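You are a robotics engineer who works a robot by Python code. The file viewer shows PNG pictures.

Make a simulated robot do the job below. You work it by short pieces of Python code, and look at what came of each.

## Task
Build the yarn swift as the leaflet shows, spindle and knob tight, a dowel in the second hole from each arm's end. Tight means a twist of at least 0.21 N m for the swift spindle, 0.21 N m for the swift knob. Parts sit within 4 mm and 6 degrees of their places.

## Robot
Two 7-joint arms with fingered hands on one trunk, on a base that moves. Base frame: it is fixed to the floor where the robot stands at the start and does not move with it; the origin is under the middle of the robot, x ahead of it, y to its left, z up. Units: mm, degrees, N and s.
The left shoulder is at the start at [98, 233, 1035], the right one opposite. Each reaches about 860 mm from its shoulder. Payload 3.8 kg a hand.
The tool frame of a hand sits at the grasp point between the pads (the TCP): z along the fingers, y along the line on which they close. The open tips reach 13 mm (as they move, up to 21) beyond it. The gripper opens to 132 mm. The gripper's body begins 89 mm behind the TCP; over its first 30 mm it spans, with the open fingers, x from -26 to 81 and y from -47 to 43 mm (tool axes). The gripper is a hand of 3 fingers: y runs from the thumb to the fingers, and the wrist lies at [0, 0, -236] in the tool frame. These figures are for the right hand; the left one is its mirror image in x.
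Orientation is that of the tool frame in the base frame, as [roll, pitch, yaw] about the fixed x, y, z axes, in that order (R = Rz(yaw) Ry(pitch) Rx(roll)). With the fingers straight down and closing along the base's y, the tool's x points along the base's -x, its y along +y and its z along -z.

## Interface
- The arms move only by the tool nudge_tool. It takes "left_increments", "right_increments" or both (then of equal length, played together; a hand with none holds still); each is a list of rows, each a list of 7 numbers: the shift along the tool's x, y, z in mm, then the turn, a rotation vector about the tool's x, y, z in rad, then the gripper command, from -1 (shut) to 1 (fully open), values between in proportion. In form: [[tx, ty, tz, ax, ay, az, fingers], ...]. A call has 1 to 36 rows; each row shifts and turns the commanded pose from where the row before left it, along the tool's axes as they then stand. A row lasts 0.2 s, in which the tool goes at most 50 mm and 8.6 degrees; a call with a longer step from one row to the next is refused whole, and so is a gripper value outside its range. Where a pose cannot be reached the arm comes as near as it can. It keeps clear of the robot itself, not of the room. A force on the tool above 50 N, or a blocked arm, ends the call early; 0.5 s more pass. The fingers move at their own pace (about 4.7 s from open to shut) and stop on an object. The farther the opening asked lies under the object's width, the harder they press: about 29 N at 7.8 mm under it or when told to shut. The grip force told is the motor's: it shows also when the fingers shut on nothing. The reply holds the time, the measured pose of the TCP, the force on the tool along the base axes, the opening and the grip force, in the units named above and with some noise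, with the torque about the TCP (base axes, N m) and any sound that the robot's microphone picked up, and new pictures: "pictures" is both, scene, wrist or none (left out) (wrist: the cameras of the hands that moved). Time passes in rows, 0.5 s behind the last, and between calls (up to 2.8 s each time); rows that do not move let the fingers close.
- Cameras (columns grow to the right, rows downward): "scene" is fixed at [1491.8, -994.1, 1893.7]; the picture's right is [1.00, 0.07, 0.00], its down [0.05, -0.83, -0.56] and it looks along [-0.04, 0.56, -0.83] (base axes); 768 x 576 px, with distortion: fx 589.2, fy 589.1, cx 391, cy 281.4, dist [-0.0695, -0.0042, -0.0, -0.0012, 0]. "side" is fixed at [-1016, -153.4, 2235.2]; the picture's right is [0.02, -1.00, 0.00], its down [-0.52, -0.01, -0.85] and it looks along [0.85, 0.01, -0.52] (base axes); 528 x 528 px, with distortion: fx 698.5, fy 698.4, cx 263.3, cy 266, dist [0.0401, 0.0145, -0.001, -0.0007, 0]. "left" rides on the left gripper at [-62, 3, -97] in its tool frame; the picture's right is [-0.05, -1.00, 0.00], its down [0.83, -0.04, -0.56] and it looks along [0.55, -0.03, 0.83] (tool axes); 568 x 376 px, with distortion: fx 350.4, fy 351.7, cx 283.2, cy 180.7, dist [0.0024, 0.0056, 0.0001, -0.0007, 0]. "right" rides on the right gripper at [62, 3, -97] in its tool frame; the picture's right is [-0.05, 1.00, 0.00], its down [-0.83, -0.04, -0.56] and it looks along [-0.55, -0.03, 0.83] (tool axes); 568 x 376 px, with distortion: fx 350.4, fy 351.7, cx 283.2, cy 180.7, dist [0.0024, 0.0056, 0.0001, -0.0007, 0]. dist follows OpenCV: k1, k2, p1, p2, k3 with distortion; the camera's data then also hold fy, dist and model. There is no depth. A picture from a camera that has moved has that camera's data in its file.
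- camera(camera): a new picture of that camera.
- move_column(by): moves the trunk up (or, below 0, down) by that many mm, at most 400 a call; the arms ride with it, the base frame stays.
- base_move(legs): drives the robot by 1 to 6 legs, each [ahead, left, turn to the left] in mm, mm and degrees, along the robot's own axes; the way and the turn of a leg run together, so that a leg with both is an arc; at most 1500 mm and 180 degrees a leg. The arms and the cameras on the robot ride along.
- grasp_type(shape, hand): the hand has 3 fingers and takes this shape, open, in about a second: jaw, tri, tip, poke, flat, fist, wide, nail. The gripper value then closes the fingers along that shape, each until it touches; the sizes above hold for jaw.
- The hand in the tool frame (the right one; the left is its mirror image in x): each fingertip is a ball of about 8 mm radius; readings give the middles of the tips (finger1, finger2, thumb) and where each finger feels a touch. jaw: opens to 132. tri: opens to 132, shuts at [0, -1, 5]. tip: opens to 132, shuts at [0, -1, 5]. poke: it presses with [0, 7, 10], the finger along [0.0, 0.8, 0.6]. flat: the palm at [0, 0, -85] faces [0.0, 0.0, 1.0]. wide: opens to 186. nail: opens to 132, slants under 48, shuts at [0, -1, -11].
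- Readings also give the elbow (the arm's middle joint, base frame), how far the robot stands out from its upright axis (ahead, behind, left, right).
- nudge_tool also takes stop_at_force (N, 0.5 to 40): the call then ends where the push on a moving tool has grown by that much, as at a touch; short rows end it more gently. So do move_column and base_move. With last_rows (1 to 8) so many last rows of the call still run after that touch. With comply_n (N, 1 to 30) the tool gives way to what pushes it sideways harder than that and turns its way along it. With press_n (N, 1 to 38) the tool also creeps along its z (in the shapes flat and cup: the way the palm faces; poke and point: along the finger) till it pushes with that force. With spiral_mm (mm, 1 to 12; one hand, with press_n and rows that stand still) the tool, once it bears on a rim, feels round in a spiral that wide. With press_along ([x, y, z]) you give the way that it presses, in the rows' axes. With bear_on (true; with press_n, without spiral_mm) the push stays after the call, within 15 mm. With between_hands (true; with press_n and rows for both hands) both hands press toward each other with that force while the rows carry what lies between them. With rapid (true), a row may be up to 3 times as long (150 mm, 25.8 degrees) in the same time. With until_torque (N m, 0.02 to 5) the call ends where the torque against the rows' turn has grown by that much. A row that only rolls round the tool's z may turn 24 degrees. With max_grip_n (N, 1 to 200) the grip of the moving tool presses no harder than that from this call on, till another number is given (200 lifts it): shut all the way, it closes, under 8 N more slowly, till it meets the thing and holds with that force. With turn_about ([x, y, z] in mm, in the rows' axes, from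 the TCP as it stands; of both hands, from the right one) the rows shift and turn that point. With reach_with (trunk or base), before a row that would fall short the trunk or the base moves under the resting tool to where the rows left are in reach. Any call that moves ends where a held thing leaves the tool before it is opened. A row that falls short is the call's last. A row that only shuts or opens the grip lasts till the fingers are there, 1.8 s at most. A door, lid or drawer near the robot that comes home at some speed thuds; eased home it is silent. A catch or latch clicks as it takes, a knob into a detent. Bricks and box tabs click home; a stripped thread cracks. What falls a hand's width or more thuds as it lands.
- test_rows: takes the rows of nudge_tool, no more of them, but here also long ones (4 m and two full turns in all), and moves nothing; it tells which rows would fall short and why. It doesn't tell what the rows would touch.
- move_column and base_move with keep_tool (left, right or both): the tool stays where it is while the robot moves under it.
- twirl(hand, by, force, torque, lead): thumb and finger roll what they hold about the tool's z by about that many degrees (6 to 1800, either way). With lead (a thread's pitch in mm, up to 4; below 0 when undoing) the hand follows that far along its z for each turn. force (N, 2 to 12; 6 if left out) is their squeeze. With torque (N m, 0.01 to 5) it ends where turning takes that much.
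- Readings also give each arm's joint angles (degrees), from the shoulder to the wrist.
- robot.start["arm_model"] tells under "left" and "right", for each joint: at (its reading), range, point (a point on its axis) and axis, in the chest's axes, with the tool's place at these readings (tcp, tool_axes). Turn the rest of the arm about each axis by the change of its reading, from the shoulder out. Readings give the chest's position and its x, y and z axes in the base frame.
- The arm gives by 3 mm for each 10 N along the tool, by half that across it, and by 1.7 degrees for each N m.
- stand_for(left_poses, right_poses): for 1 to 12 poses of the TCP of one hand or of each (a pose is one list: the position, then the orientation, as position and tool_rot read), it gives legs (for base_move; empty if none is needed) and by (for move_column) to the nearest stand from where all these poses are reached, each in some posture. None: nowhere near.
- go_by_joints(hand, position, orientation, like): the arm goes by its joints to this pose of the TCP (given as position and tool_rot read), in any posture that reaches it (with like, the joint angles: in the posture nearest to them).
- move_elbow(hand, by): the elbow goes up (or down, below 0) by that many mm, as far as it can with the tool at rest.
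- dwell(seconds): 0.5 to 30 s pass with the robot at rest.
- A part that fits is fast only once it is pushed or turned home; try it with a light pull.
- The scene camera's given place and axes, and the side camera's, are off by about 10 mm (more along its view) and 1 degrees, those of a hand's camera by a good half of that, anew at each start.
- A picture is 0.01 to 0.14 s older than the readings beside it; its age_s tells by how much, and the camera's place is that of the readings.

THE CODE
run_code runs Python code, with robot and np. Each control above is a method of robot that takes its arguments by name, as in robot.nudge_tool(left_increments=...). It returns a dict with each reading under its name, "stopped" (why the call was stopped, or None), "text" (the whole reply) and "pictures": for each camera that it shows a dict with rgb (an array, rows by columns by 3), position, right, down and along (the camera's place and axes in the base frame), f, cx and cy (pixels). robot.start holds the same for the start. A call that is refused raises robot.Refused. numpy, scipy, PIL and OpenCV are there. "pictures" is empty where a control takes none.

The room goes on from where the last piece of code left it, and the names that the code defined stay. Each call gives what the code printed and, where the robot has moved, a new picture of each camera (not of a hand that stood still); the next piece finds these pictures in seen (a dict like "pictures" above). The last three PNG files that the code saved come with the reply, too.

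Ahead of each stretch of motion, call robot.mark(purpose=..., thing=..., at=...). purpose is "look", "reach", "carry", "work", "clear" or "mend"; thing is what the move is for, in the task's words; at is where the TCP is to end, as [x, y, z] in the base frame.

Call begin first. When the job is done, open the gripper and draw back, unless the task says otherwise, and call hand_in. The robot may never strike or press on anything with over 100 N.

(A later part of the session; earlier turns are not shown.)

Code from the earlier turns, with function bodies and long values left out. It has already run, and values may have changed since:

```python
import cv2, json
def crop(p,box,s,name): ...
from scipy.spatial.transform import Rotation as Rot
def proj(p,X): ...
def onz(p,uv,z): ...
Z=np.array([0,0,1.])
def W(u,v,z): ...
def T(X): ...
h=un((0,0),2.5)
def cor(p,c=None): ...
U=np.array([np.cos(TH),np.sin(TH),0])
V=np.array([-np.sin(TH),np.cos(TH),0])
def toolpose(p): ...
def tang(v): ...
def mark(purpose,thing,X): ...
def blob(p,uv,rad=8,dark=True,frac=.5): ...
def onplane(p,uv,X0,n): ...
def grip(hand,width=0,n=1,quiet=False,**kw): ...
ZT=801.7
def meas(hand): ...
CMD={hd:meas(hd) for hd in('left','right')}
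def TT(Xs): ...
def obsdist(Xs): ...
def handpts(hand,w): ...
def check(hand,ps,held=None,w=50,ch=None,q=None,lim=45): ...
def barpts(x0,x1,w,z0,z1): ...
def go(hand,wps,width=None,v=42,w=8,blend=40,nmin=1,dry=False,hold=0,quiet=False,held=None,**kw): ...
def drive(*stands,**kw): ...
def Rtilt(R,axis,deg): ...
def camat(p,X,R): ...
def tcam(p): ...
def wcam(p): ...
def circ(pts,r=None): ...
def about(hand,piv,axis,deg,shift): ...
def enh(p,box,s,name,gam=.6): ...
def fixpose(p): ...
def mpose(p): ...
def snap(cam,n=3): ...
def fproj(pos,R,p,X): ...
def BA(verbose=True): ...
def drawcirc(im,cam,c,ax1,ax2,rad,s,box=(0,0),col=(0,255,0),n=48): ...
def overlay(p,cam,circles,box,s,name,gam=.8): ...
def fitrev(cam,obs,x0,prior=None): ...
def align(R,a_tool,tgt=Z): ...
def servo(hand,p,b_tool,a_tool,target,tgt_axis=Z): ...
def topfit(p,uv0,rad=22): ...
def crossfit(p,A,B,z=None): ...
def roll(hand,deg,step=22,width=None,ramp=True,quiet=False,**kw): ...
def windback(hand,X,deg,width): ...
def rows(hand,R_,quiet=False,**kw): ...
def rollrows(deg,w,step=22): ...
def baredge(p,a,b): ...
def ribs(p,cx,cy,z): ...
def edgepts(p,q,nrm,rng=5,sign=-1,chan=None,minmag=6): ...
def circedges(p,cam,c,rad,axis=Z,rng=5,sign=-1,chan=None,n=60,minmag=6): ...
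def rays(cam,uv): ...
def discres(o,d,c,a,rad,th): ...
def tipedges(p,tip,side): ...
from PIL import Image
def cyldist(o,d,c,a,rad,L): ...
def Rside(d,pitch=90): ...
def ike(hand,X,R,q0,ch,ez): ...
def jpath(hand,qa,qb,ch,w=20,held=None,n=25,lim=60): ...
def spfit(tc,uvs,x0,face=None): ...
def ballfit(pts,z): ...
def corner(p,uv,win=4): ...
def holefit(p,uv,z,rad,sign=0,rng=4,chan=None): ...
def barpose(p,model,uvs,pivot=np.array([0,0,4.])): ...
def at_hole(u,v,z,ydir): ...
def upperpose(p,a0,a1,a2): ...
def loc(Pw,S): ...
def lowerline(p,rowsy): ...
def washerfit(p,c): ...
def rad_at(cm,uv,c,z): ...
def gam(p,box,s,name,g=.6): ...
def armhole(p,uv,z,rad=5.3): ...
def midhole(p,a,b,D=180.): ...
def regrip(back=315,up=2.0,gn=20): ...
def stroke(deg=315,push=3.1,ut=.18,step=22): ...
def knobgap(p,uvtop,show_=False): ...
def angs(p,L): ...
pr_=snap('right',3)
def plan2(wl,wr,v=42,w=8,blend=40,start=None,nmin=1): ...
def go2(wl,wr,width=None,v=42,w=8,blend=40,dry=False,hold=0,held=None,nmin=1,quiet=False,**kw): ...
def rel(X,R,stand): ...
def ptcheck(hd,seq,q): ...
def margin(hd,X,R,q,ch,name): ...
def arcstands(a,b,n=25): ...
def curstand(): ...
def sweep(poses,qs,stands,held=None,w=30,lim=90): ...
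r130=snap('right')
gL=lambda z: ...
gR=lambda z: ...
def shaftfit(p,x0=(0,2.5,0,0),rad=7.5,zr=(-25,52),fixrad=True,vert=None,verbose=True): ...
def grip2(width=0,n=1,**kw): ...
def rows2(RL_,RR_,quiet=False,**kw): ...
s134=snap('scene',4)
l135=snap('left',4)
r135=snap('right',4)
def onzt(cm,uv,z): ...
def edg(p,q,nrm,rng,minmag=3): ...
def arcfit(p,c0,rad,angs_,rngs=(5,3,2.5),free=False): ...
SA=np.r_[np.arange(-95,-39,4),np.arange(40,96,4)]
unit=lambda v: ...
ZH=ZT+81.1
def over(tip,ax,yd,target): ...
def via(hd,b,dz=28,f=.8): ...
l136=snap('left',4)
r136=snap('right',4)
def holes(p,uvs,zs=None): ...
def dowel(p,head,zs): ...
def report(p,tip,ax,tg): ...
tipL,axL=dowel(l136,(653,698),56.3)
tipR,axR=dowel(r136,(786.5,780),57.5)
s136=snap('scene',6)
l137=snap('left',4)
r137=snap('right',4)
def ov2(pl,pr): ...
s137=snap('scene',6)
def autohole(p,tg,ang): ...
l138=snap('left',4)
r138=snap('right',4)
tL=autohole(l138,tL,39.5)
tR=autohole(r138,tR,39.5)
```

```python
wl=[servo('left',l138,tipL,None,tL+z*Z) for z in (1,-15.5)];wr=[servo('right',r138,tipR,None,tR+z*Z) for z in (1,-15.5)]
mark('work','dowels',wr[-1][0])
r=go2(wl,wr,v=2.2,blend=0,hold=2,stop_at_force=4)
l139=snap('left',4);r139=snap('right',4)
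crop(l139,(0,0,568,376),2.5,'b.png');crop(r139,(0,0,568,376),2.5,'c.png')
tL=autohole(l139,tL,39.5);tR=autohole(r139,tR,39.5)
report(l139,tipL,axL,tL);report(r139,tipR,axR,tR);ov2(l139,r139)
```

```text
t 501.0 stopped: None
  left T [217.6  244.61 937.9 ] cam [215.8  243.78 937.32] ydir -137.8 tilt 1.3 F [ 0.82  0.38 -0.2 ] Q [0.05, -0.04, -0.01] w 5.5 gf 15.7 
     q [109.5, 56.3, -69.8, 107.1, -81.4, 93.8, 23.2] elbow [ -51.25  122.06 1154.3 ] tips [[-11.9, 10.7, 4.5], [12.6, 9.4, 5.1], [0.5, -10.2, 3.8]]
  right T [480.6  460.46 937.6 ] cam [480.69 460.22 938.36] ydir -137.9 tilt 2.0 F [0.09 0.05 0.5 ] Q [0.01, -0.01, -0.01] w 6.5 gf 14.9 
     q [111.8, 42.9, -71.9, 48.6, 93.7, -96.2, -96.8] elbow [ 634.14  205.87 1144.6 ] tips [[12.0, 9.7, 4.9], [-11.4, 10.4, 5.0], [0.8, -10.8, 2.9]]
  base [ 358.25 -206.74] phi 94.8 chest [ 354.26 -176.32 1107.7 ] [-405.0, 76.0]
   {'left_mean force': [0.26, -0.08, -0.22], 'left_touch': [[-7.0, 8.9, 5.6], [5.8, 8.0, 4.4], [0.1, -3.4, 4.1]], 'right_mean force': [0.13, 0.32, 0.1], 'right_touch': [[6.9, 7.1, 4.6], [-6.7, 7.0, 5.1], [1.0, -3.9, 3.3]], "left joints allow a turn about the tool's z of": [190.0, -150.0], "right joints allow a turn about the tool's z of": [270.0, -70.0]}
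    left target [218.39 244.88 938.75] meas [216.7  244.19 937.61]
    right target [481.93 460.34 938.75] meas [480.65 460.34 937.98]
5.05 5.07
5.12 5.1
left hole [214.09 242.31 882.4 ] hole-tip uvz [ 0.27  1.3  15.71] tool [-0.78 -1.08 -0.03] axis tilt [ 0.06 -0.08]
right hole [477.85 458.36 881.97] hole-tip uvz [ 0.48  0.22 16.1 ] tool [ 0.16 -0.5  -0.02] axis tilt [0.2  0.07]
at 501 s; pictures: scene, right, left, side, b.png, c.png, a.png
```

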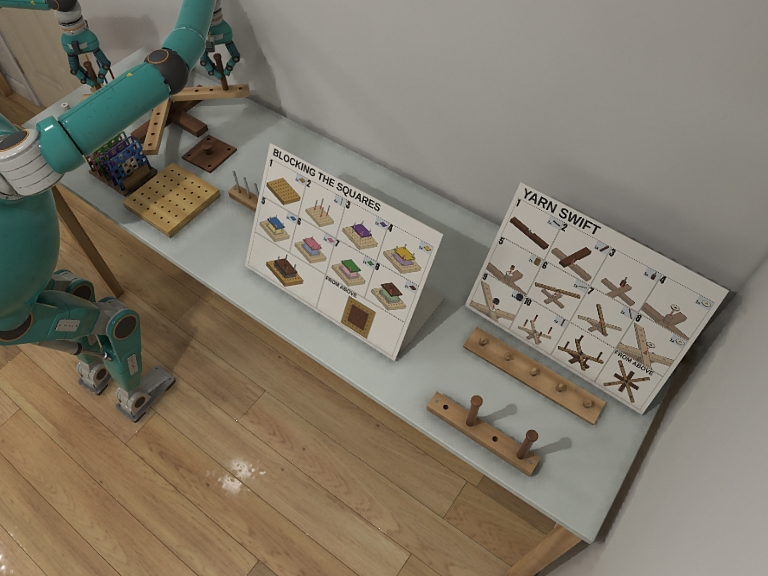

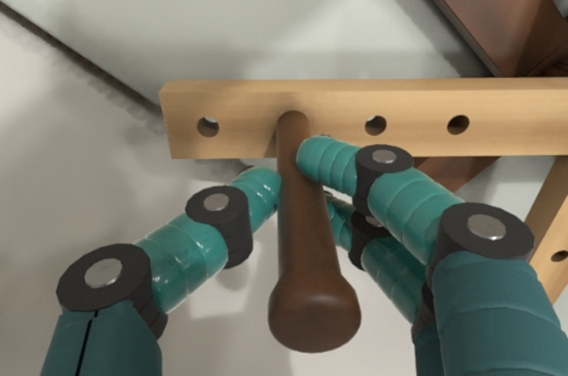

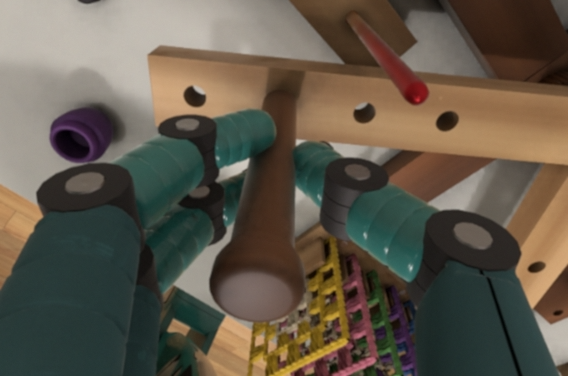

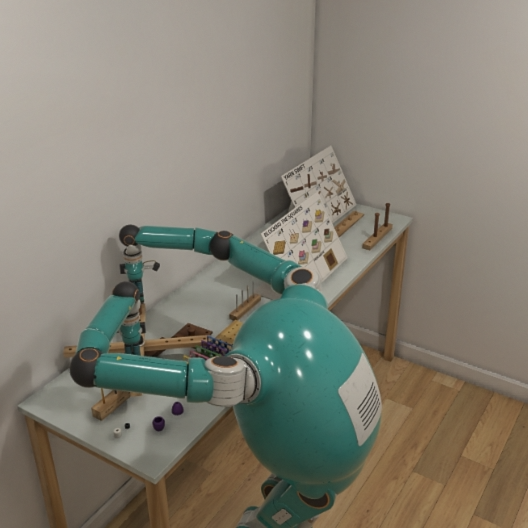

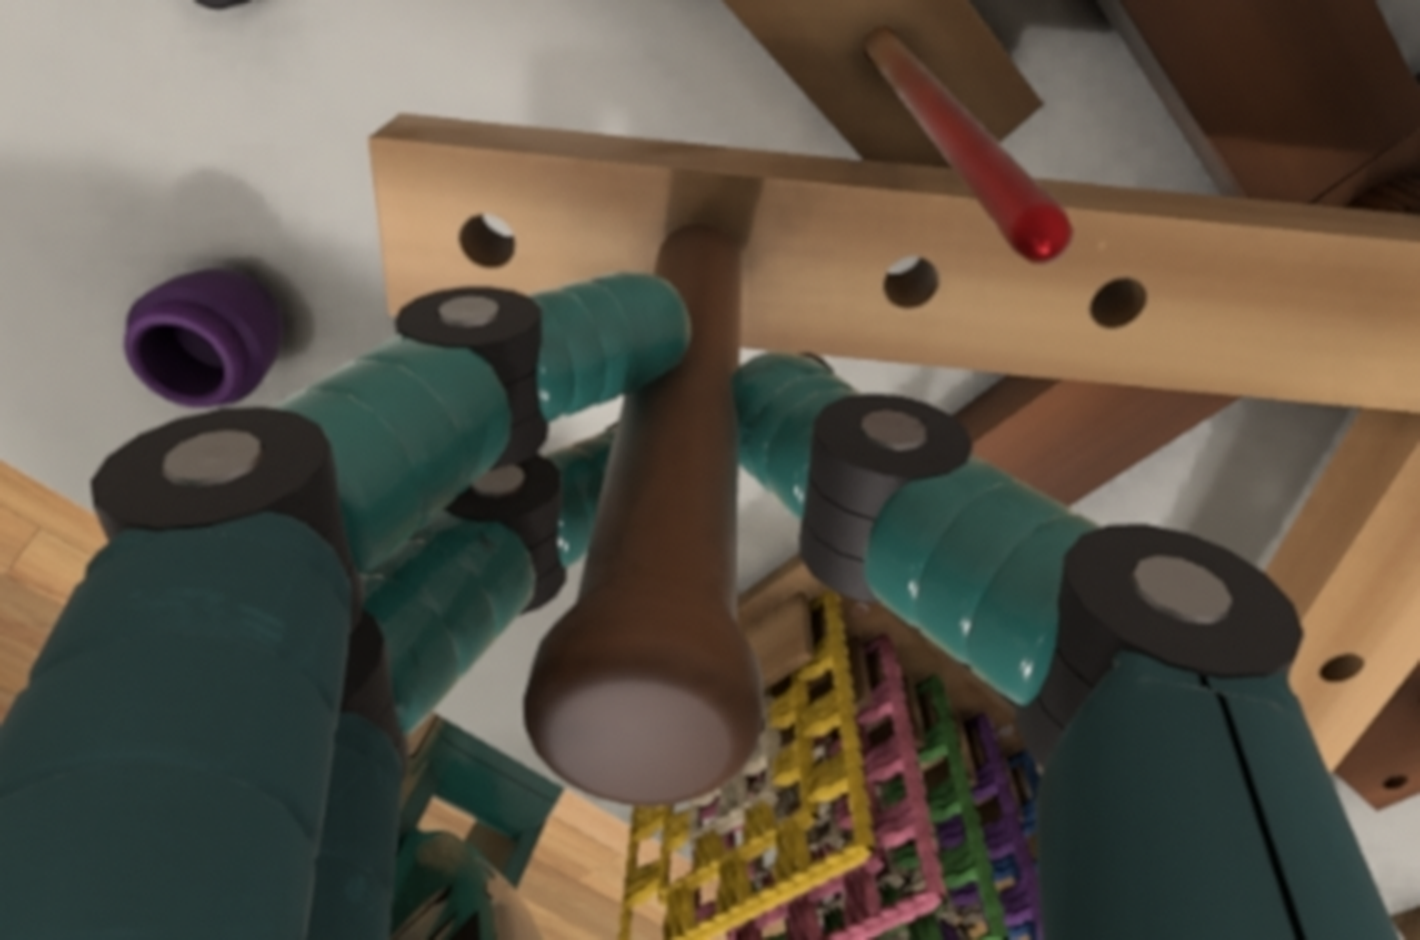

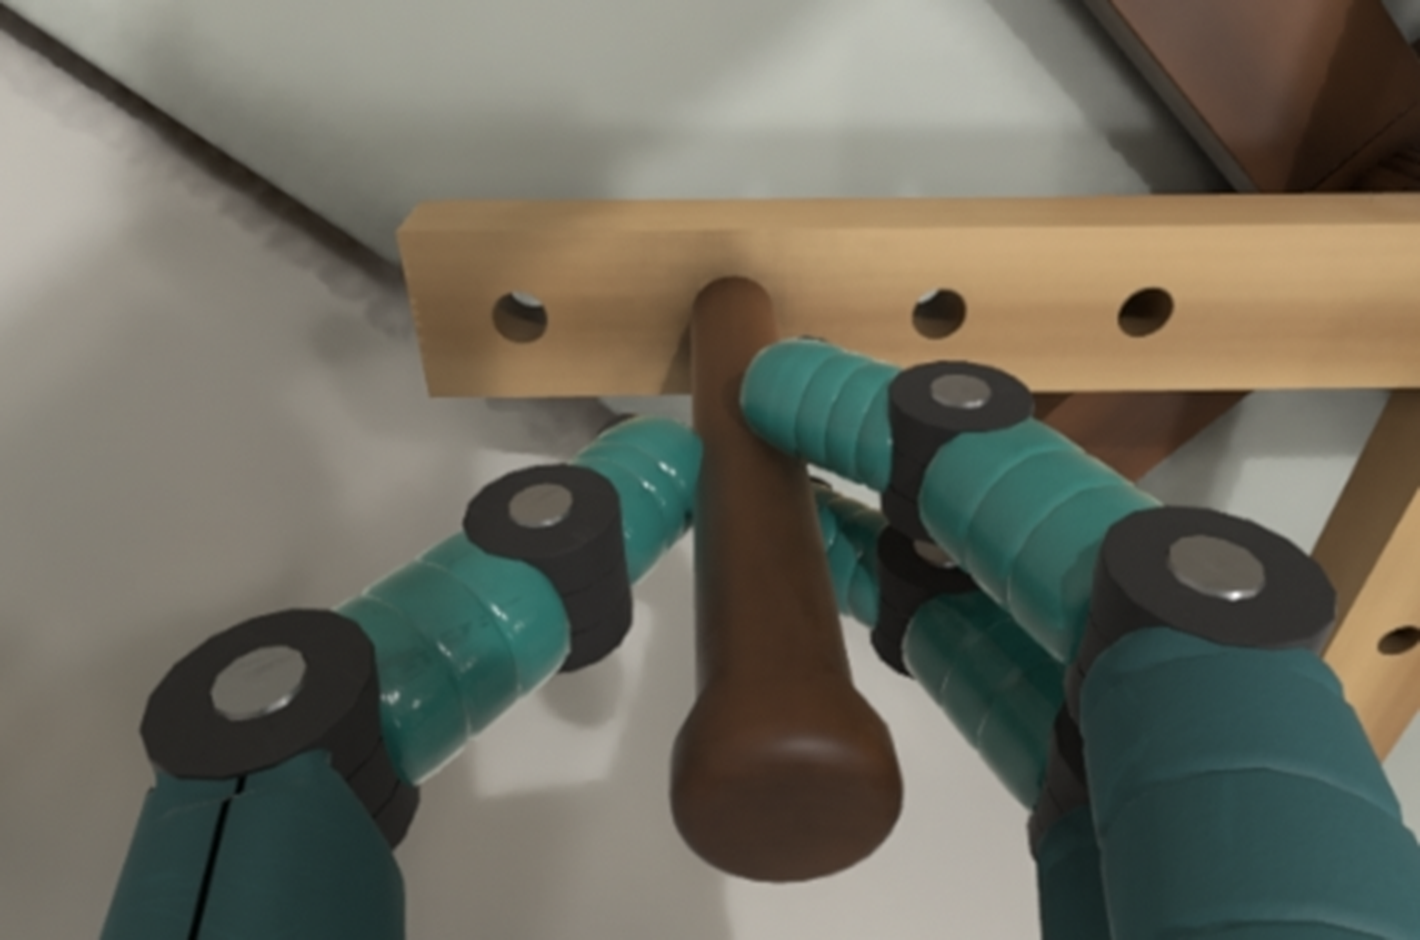

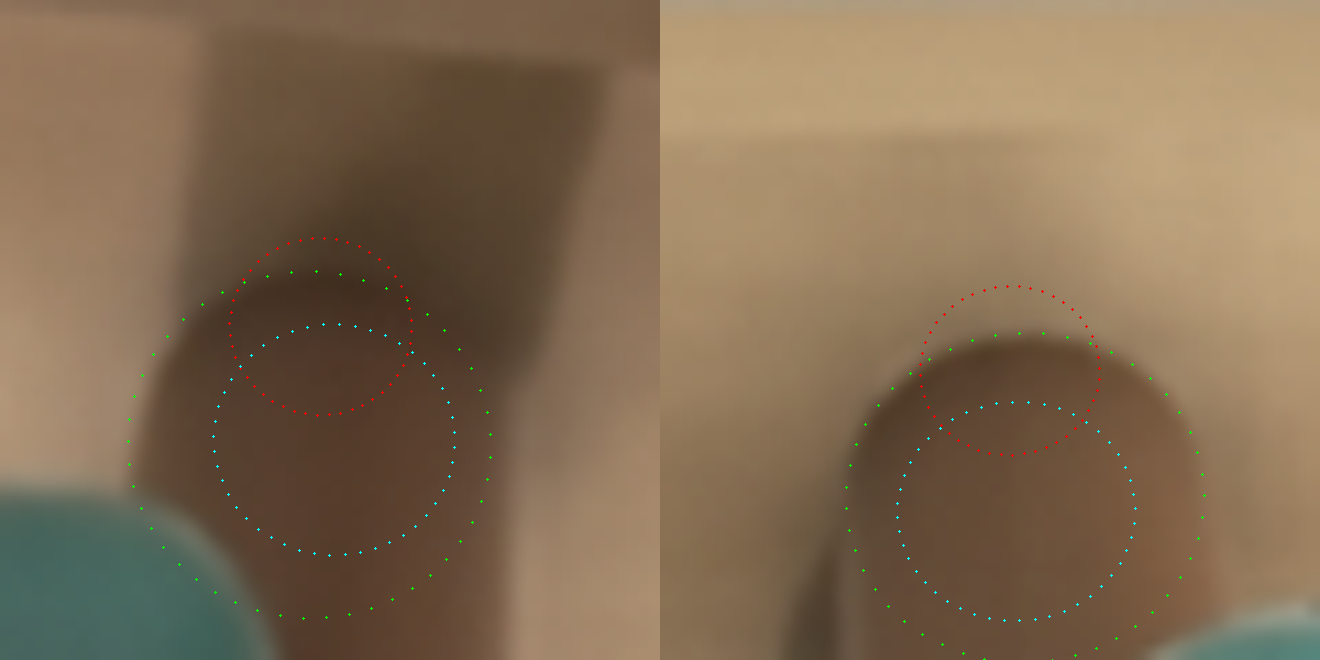

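```python
def ortho(p,z,u0,u1,v0,v1,s=3):
    uu,vv=np.meshgrid(np.arange(u0,u1,1/s),np.arange(v1,v0,-1/s));P=W(0,0,z)+uu.reshape(-1,1)*U+vv.reshape(-1,1)*V
    q=proj(cor(p),P).astype(np.float32).reshape(*uu.shape,2);return cv2.remap(p['rgb'],q[...,0],q[...,1],cv2.INTER_CUBIC)
def lineang(p,a,b,z,sign=0):
    a,b=np.array(h(*a)),np.array(h(*b));q=np.linspace(a,b,40)[3:-3];n=unit([(b-a)[1],-(b-a)[0]])
    E,_=edgepts(p,q,[n]*len(q),3,sign);P=np.array([T(onz(cor(p),e_,ZT+z))[:2] for e_ in E]).astype(np.float32)
    l=cv2.fitLine(P,cv2.DIST_HUBER,0,.01,.01).ravel();return round(float(np.degrees(np.arctan2(l[1],l[0])))%180,2),l[2:].round(1).tolist(),len(P)
print('lower r135',lineang(r135,(715,33),(606,252),24))
print('upper r135',lineang(r135,(162,224),(368,314),24))
print('upper l135',lineang(l135,(659,38),(860,203),24))
k=1.25
print('upper pr',lineang(pr_,(328*k,290*k),(500*k,210*k),24))
print('lower pr',lineang(pr_,(598*k,265*k),(653*k,388*k),24))
print('lower r130',lineang(r130,(253*2.5,124*2.5),(236*2.5,172*2.5),24))
Image.fromarray(np.hstack([ortho(p,ZT+24,190,510,190,510,2.2) for p in (s134,r135)])).save('a.png')
```

```text
lower r135 (178.61, [443.5, 328.29998779296875], 28)
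upper r135 (89.71, [330.3999938964844, 447.20001220703125], 31)
upper l135 (90.09, [365.1000061035156, 260.1000061035156], 34)
upper pr (90.25, [364.3999938964844, 270.3999938964844], 33)
lower pr (178.51, [430.79998779296875, 329.3999938964844], 34)
lower r130 (179.91, [459.1000061035156, 327.6000061035156], 20)
at 501 s; pictures: a.png
```

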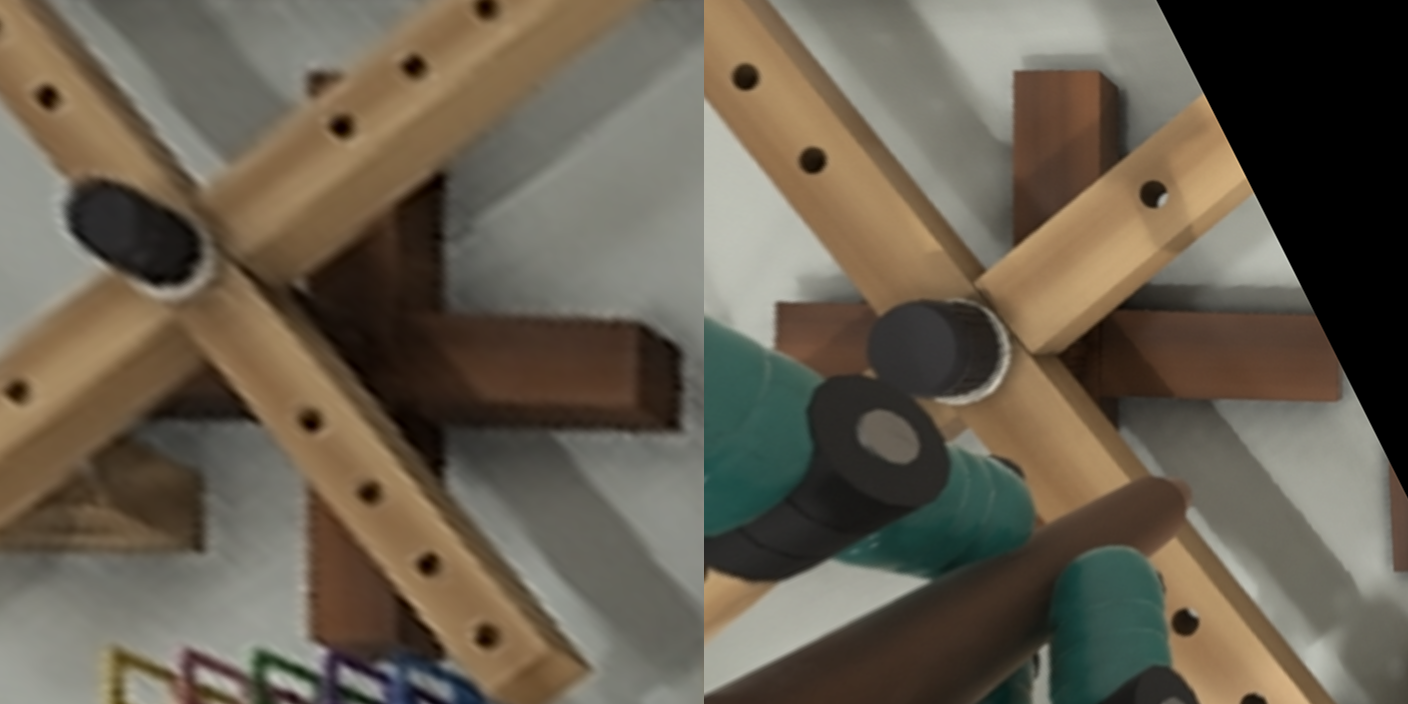

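```python
HUB=(tL+tR)/2
def spin(hd,deg,shift):
    Q=Rot.from_euler('z',deg,degrees=True).as_matrix();X,R=CMD[hd];return HUB+Q@(X-HUB)+shift,Q@R
sL=.6*U+.7*V;sR=.2*U+.1*V
wl=[spin('left',2.3,sL),spin('left',4.6,sL),spin('left',4.6,sL-2*Z)];wr=[spin('right',2.3,sR),spin('right',4.6,sR),spin('right',4.6,sR-2*Z)]
mark('work','dowels and swift arms',wr[-1][0])
r=go2(wl,wr,v=2.5,blend=0,hold=3,stop_at_force=6)
l140=snap('left',4);r140=snap('right',4)
crop(l140,(0,0,568,376),2.5,'b.png');crop(r140,(0,0,568,376),2.5,'c.png')
Q=Rot.from_euler('z',4.6,degrees=True).as_matrix()
tL=autohole(l140,HUB+Q@(tL-HUB),44);tR=autohole(r140,HUB+Q@(tR-HUB),44)
report(l140,tipL,axL,tL);report(r140,tipR,axR,tR);print(tang(tR-tL),T((tL+tR)/2))
s140=snap('scene',6);crop(s140,(130,30,270,150),7,'a.png')
```

```text
t 503.6 stopped: None
  left T [226.75 234.48 937.5 ] cam [226.38 233.75 938.01] ydir -133.6 tilt 1.2 F [-0.09 -0.05  2.5 ] Q [-0.01, 0.05, 0.01] w 5.5 gf 14.6 
     q [109.9, 55.3, -69.9, 108.6, -81.3, 93.6, 30.0] elbow [ -46.14  124.44 1154.4 ] tips [[-11.9, 10.7, 4.5], [12.6, 9.4, 5.1], [0.5, -10.2, 3.8]]
  right T [471.04 471.27 937.1 ] cam [472.58 470.27 938.29] ydir -133.2 tilt 1.8 F [-0.16  0.84  3.1 ] Q [0.01, -0.0, 0.03] w 6.6 gf 15.1 
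     q [113.0, 38.5, -72.2, 40.8, 92.7, -96.5, -104.8] elbow [ 608.02  211.6  1146.2 ] tips [[12.0, 9.7, 4.9], [-11.4, 10.4, 5.0], [0.8, -10.8, 2.9]]
  base [ 358.25 -206.74] phi 94.8 chest [ 354.25 -176.68 1107.7 ] [-405.0, 76.0]
   {'left_mean force': [0.18, 0.09, 2.47], 'left_touch': [[-7.3, 8.3, 5.4], [5.9, 8.1, 5.3], [-0.3, -4.2, 4.2]], 'right_mean force': [0.02, 0.2, 2.78], 'right_touch': [[6.7, 6.4, 4.8], [-7.0, 7.1, 5.7], [-0.8, -4.4, 3.5]], "left joints allow a turn about the tool's z of": [200.0, -140.0], "right joints allow a turn about the tool's z of": [270.0, -60.0]}
    left target [227.86 235.69 936.75] meas [226.57 234.12 937.75]
    right target [472.87 470.99 936.75] meas [471.81 470.77 937.7 ]
5.11 5.1
5.14 5.11
left hole [222.6  231.61 883.58] hole-tip uvz [-1.11  0.73 16.75] tool [-1.31  0.24 -0.  ] axis tilt [ 0.23 -0.2 ]
right hole [469.57 467.71 882.09] hole-tip uvz [ 0.51 -0.72 16.52] tool [0.87 0.18 0.01] axis tilt [-0.07 -0.01]
43.70973973975969 [346.09 349.66 882.84]
at 504 s; pictures: scene, right, left, side, b.png, c.png, a.png
```

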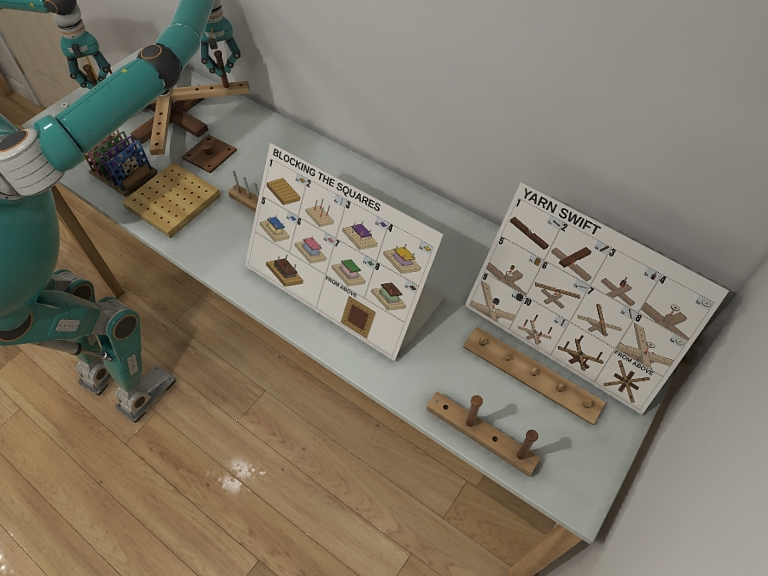

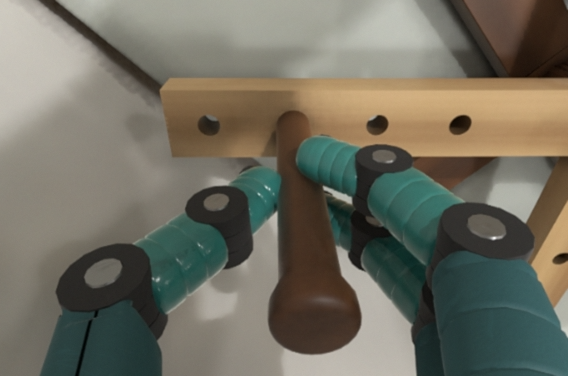

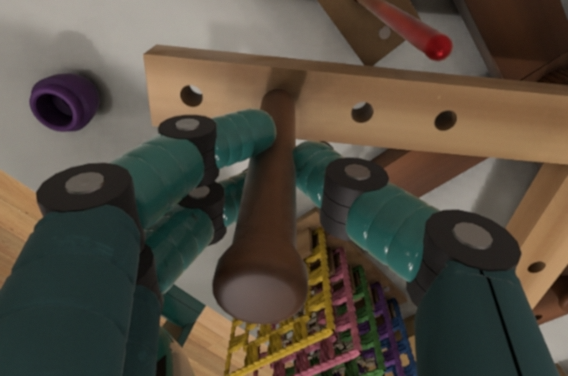

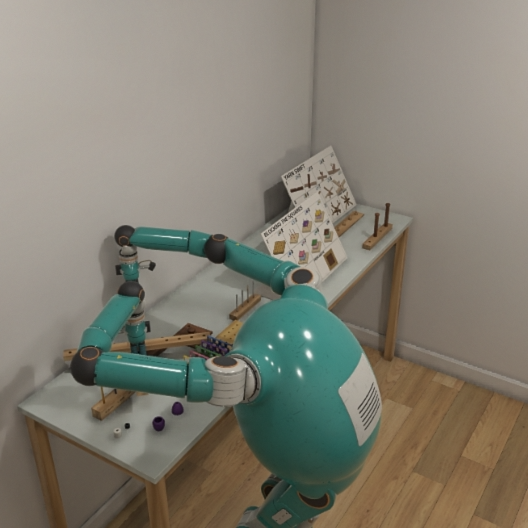

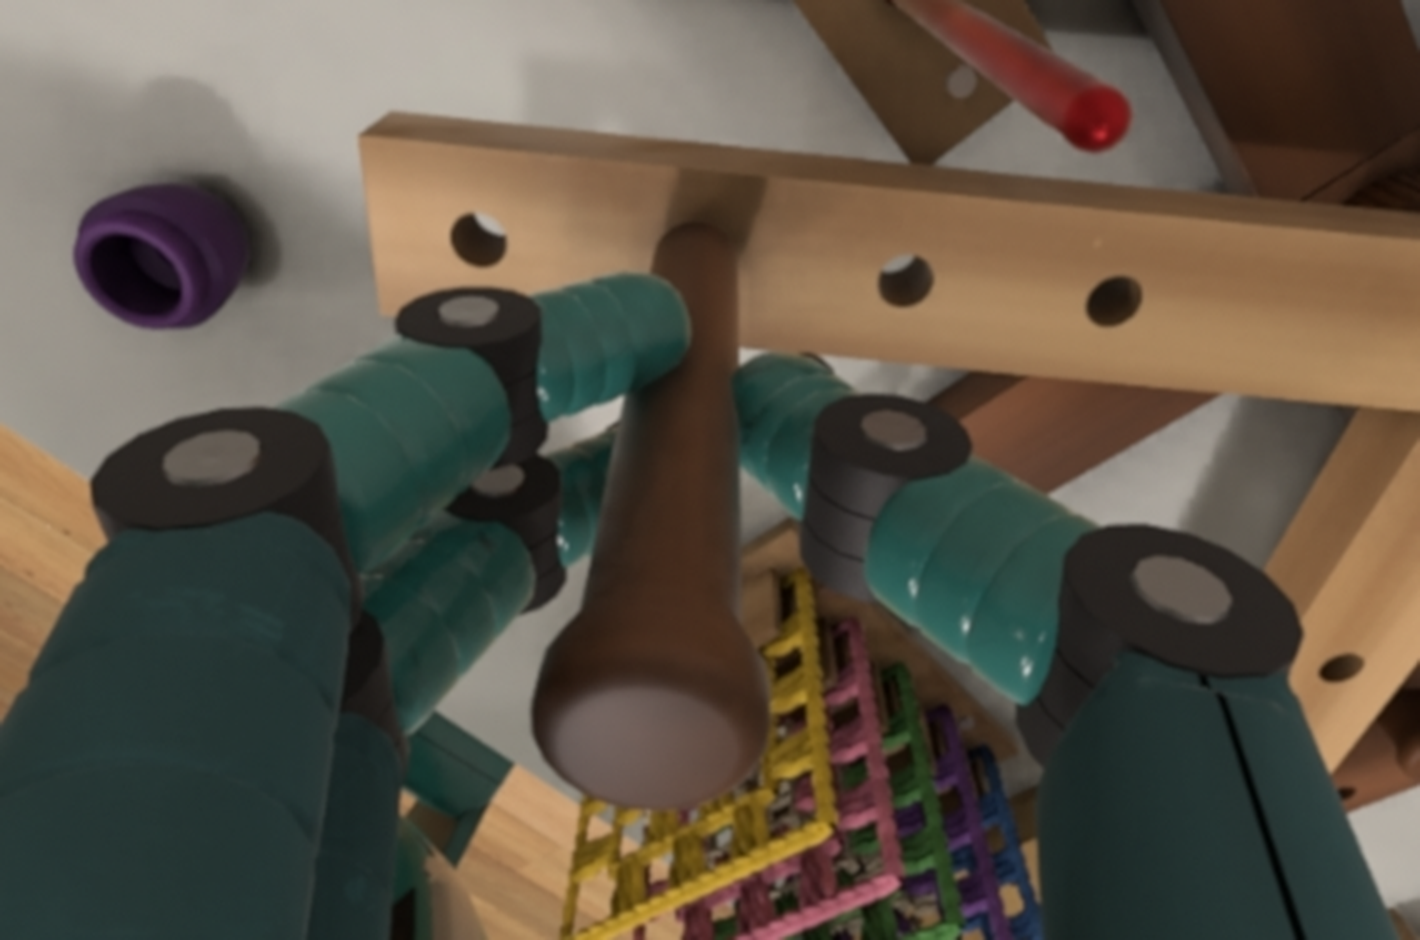

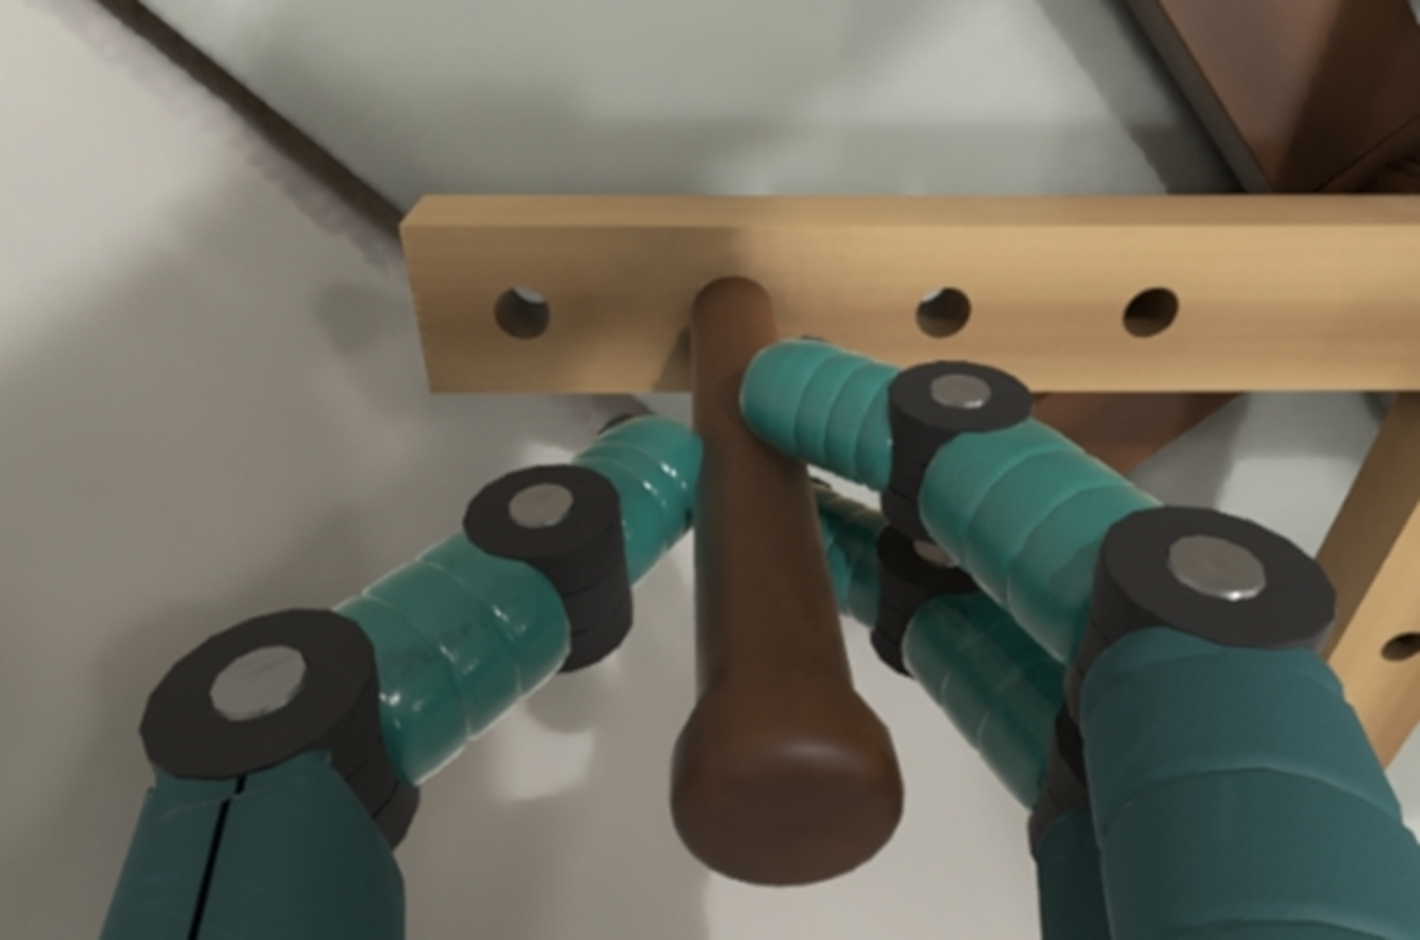

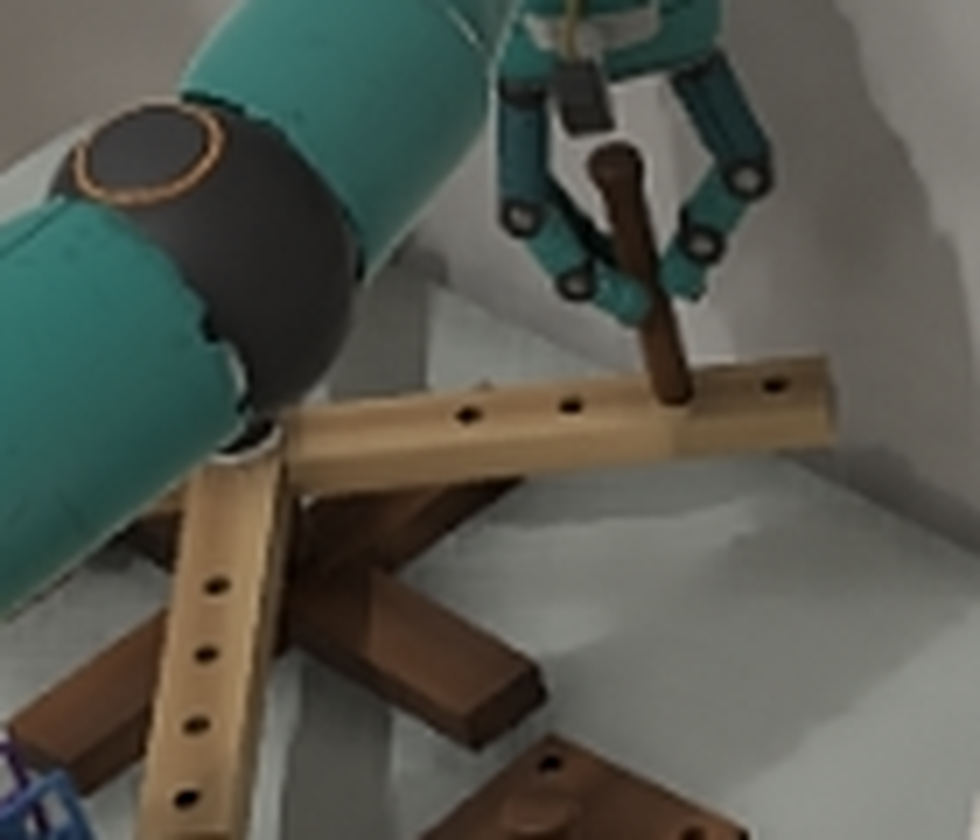

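```python
mark('work','dowels',CMD['right'][0]-3*Z)
dz=lambda d:([(CMD['left'][0]+d*Z,None)],[(CMD['right'][0]+d*Z,None)])
r=go2(*dz(-4),v=2,hold=2,stop_at_force=12,quiet=True)
print(r['stopped'],r.get('left_mean force'),r.get('right_mean force'),r['left_wrist_force'],r['right_wrist_force'],[k for k in r if 'sound' in k or 'heard' in k],[T(meas(hd)[0]) for hd in CMD])
l141=snap('left',4);r141=snap('right',4)
report(l141,tipL,axL,autohole(l141,tL,44));report(r141,tipR,axR,autohole(r141,tR,44))
crop(l141,(0,0,568,376),2.5,'b.png');crop(r141,(0,0,568,376),2.5,'c.png')
```

```text
None [-0.05, 0.57, 8.31] [0.95, 0.31, 9.01] [-0.9, 0.4, 8.2] [1.2, 1.1, 9.9] [] [array([226.38, 234.85, 936.27]), array([471.  , 470.94, 936.76])]
5.06 5.08
left hole [222.44 232.1  882.74] hole-tip uvz [-1.19  0.4  17.4 ] tool [-1.14  0.53  0.01] axis tilt [ 0.15 -0.27]
5.11 5.1
right hole [468.99 467.9  881.83] hole-tip uvz [ 0.85 -0.8  17.19] tool [1.17 0.   0.01] axis tilt [ 0.01 -0.09]
at 505 s; pictures: scene, side, b.png, c.png
```

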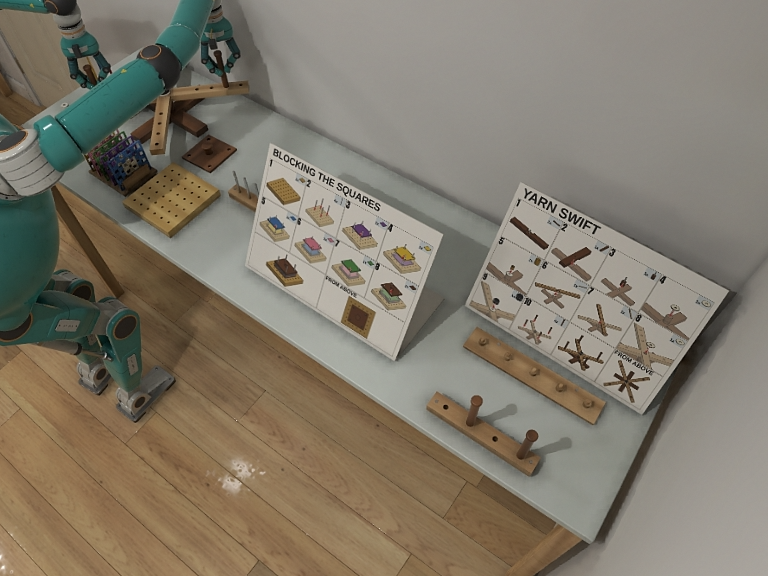

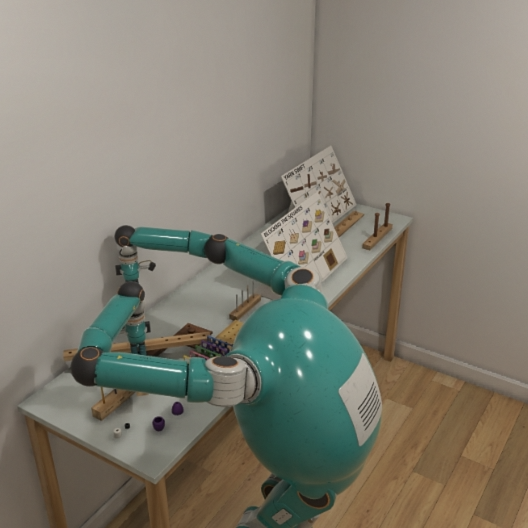

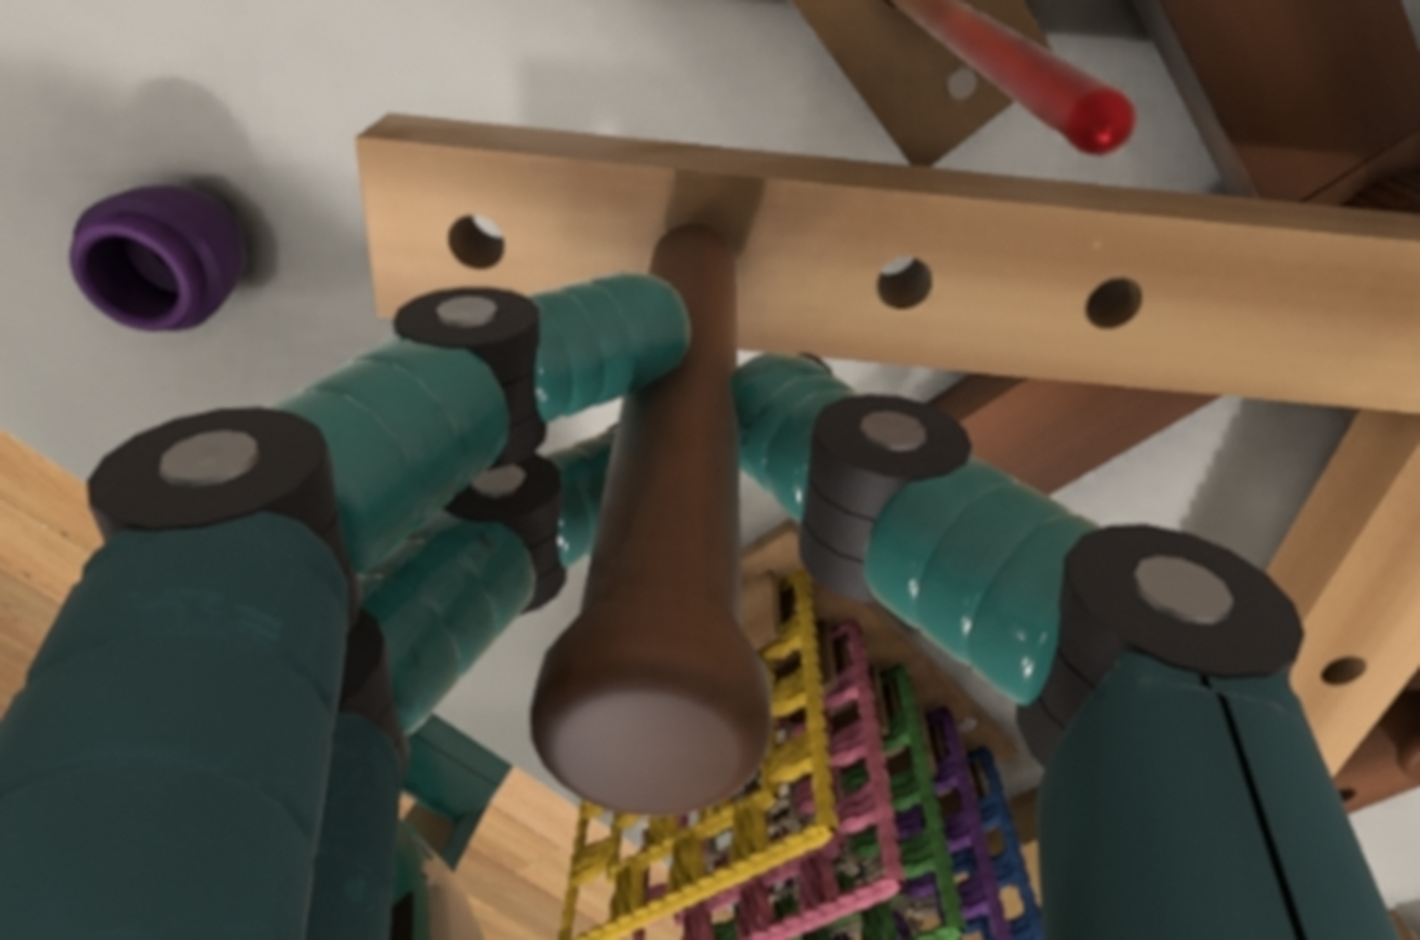

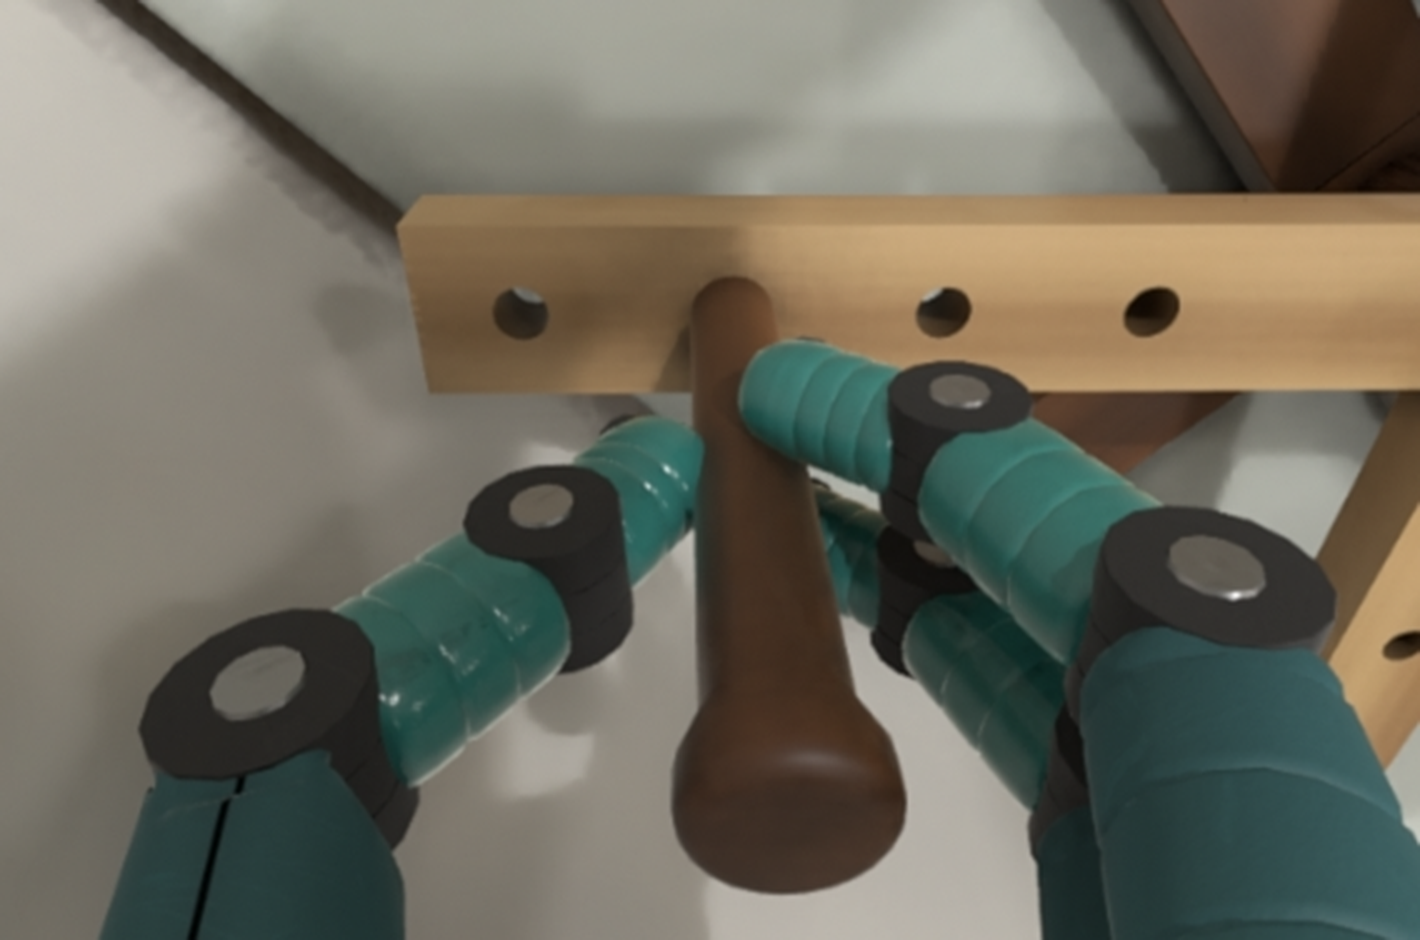

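```python
r=go2(*dz(6.5),v=3.5,hold=2,quiet=True)
print(r['stopped'],r.get('left_mean force'),r.get('right_mean force'),[T(meas(hd)[0]) for hd in CMD])
l142=snap('left',4);r142=snap('right',4)
report(l142,tipL,axL,autohole(l142,tL,44));report(r142,tipR,axR,autohole(r142,tR,44))
crop(l142,(0,0,568,376),2.5,'b.png');crop(r142,(0,0,568,376),2.5,'c.png')
```

```text
None [-0.1, 0.1, -0.06] [0.03, 0.08, -0.21] [array([227.4 , 235.02, 939.18]), array([472.21, 469.9 , 939.35])]
5.06 5.05
left hole [223.55 232.44 882.58] hole-tip uvz [-1.1   0.68 14.32] tool [-1.27  0.26 -0.  ] axis tilt [ 0.15 -0.18]
5.14 5.11
right hole [470.03 466.93 882.63] hole-tip uvz [ 0.55 -0.5  15.4 ] tool [ 0.74 -0.01  0.01] axis tilt [-0.1  0.1]
at 507 s; pictures: scene, left, side, b.png, c.png
```

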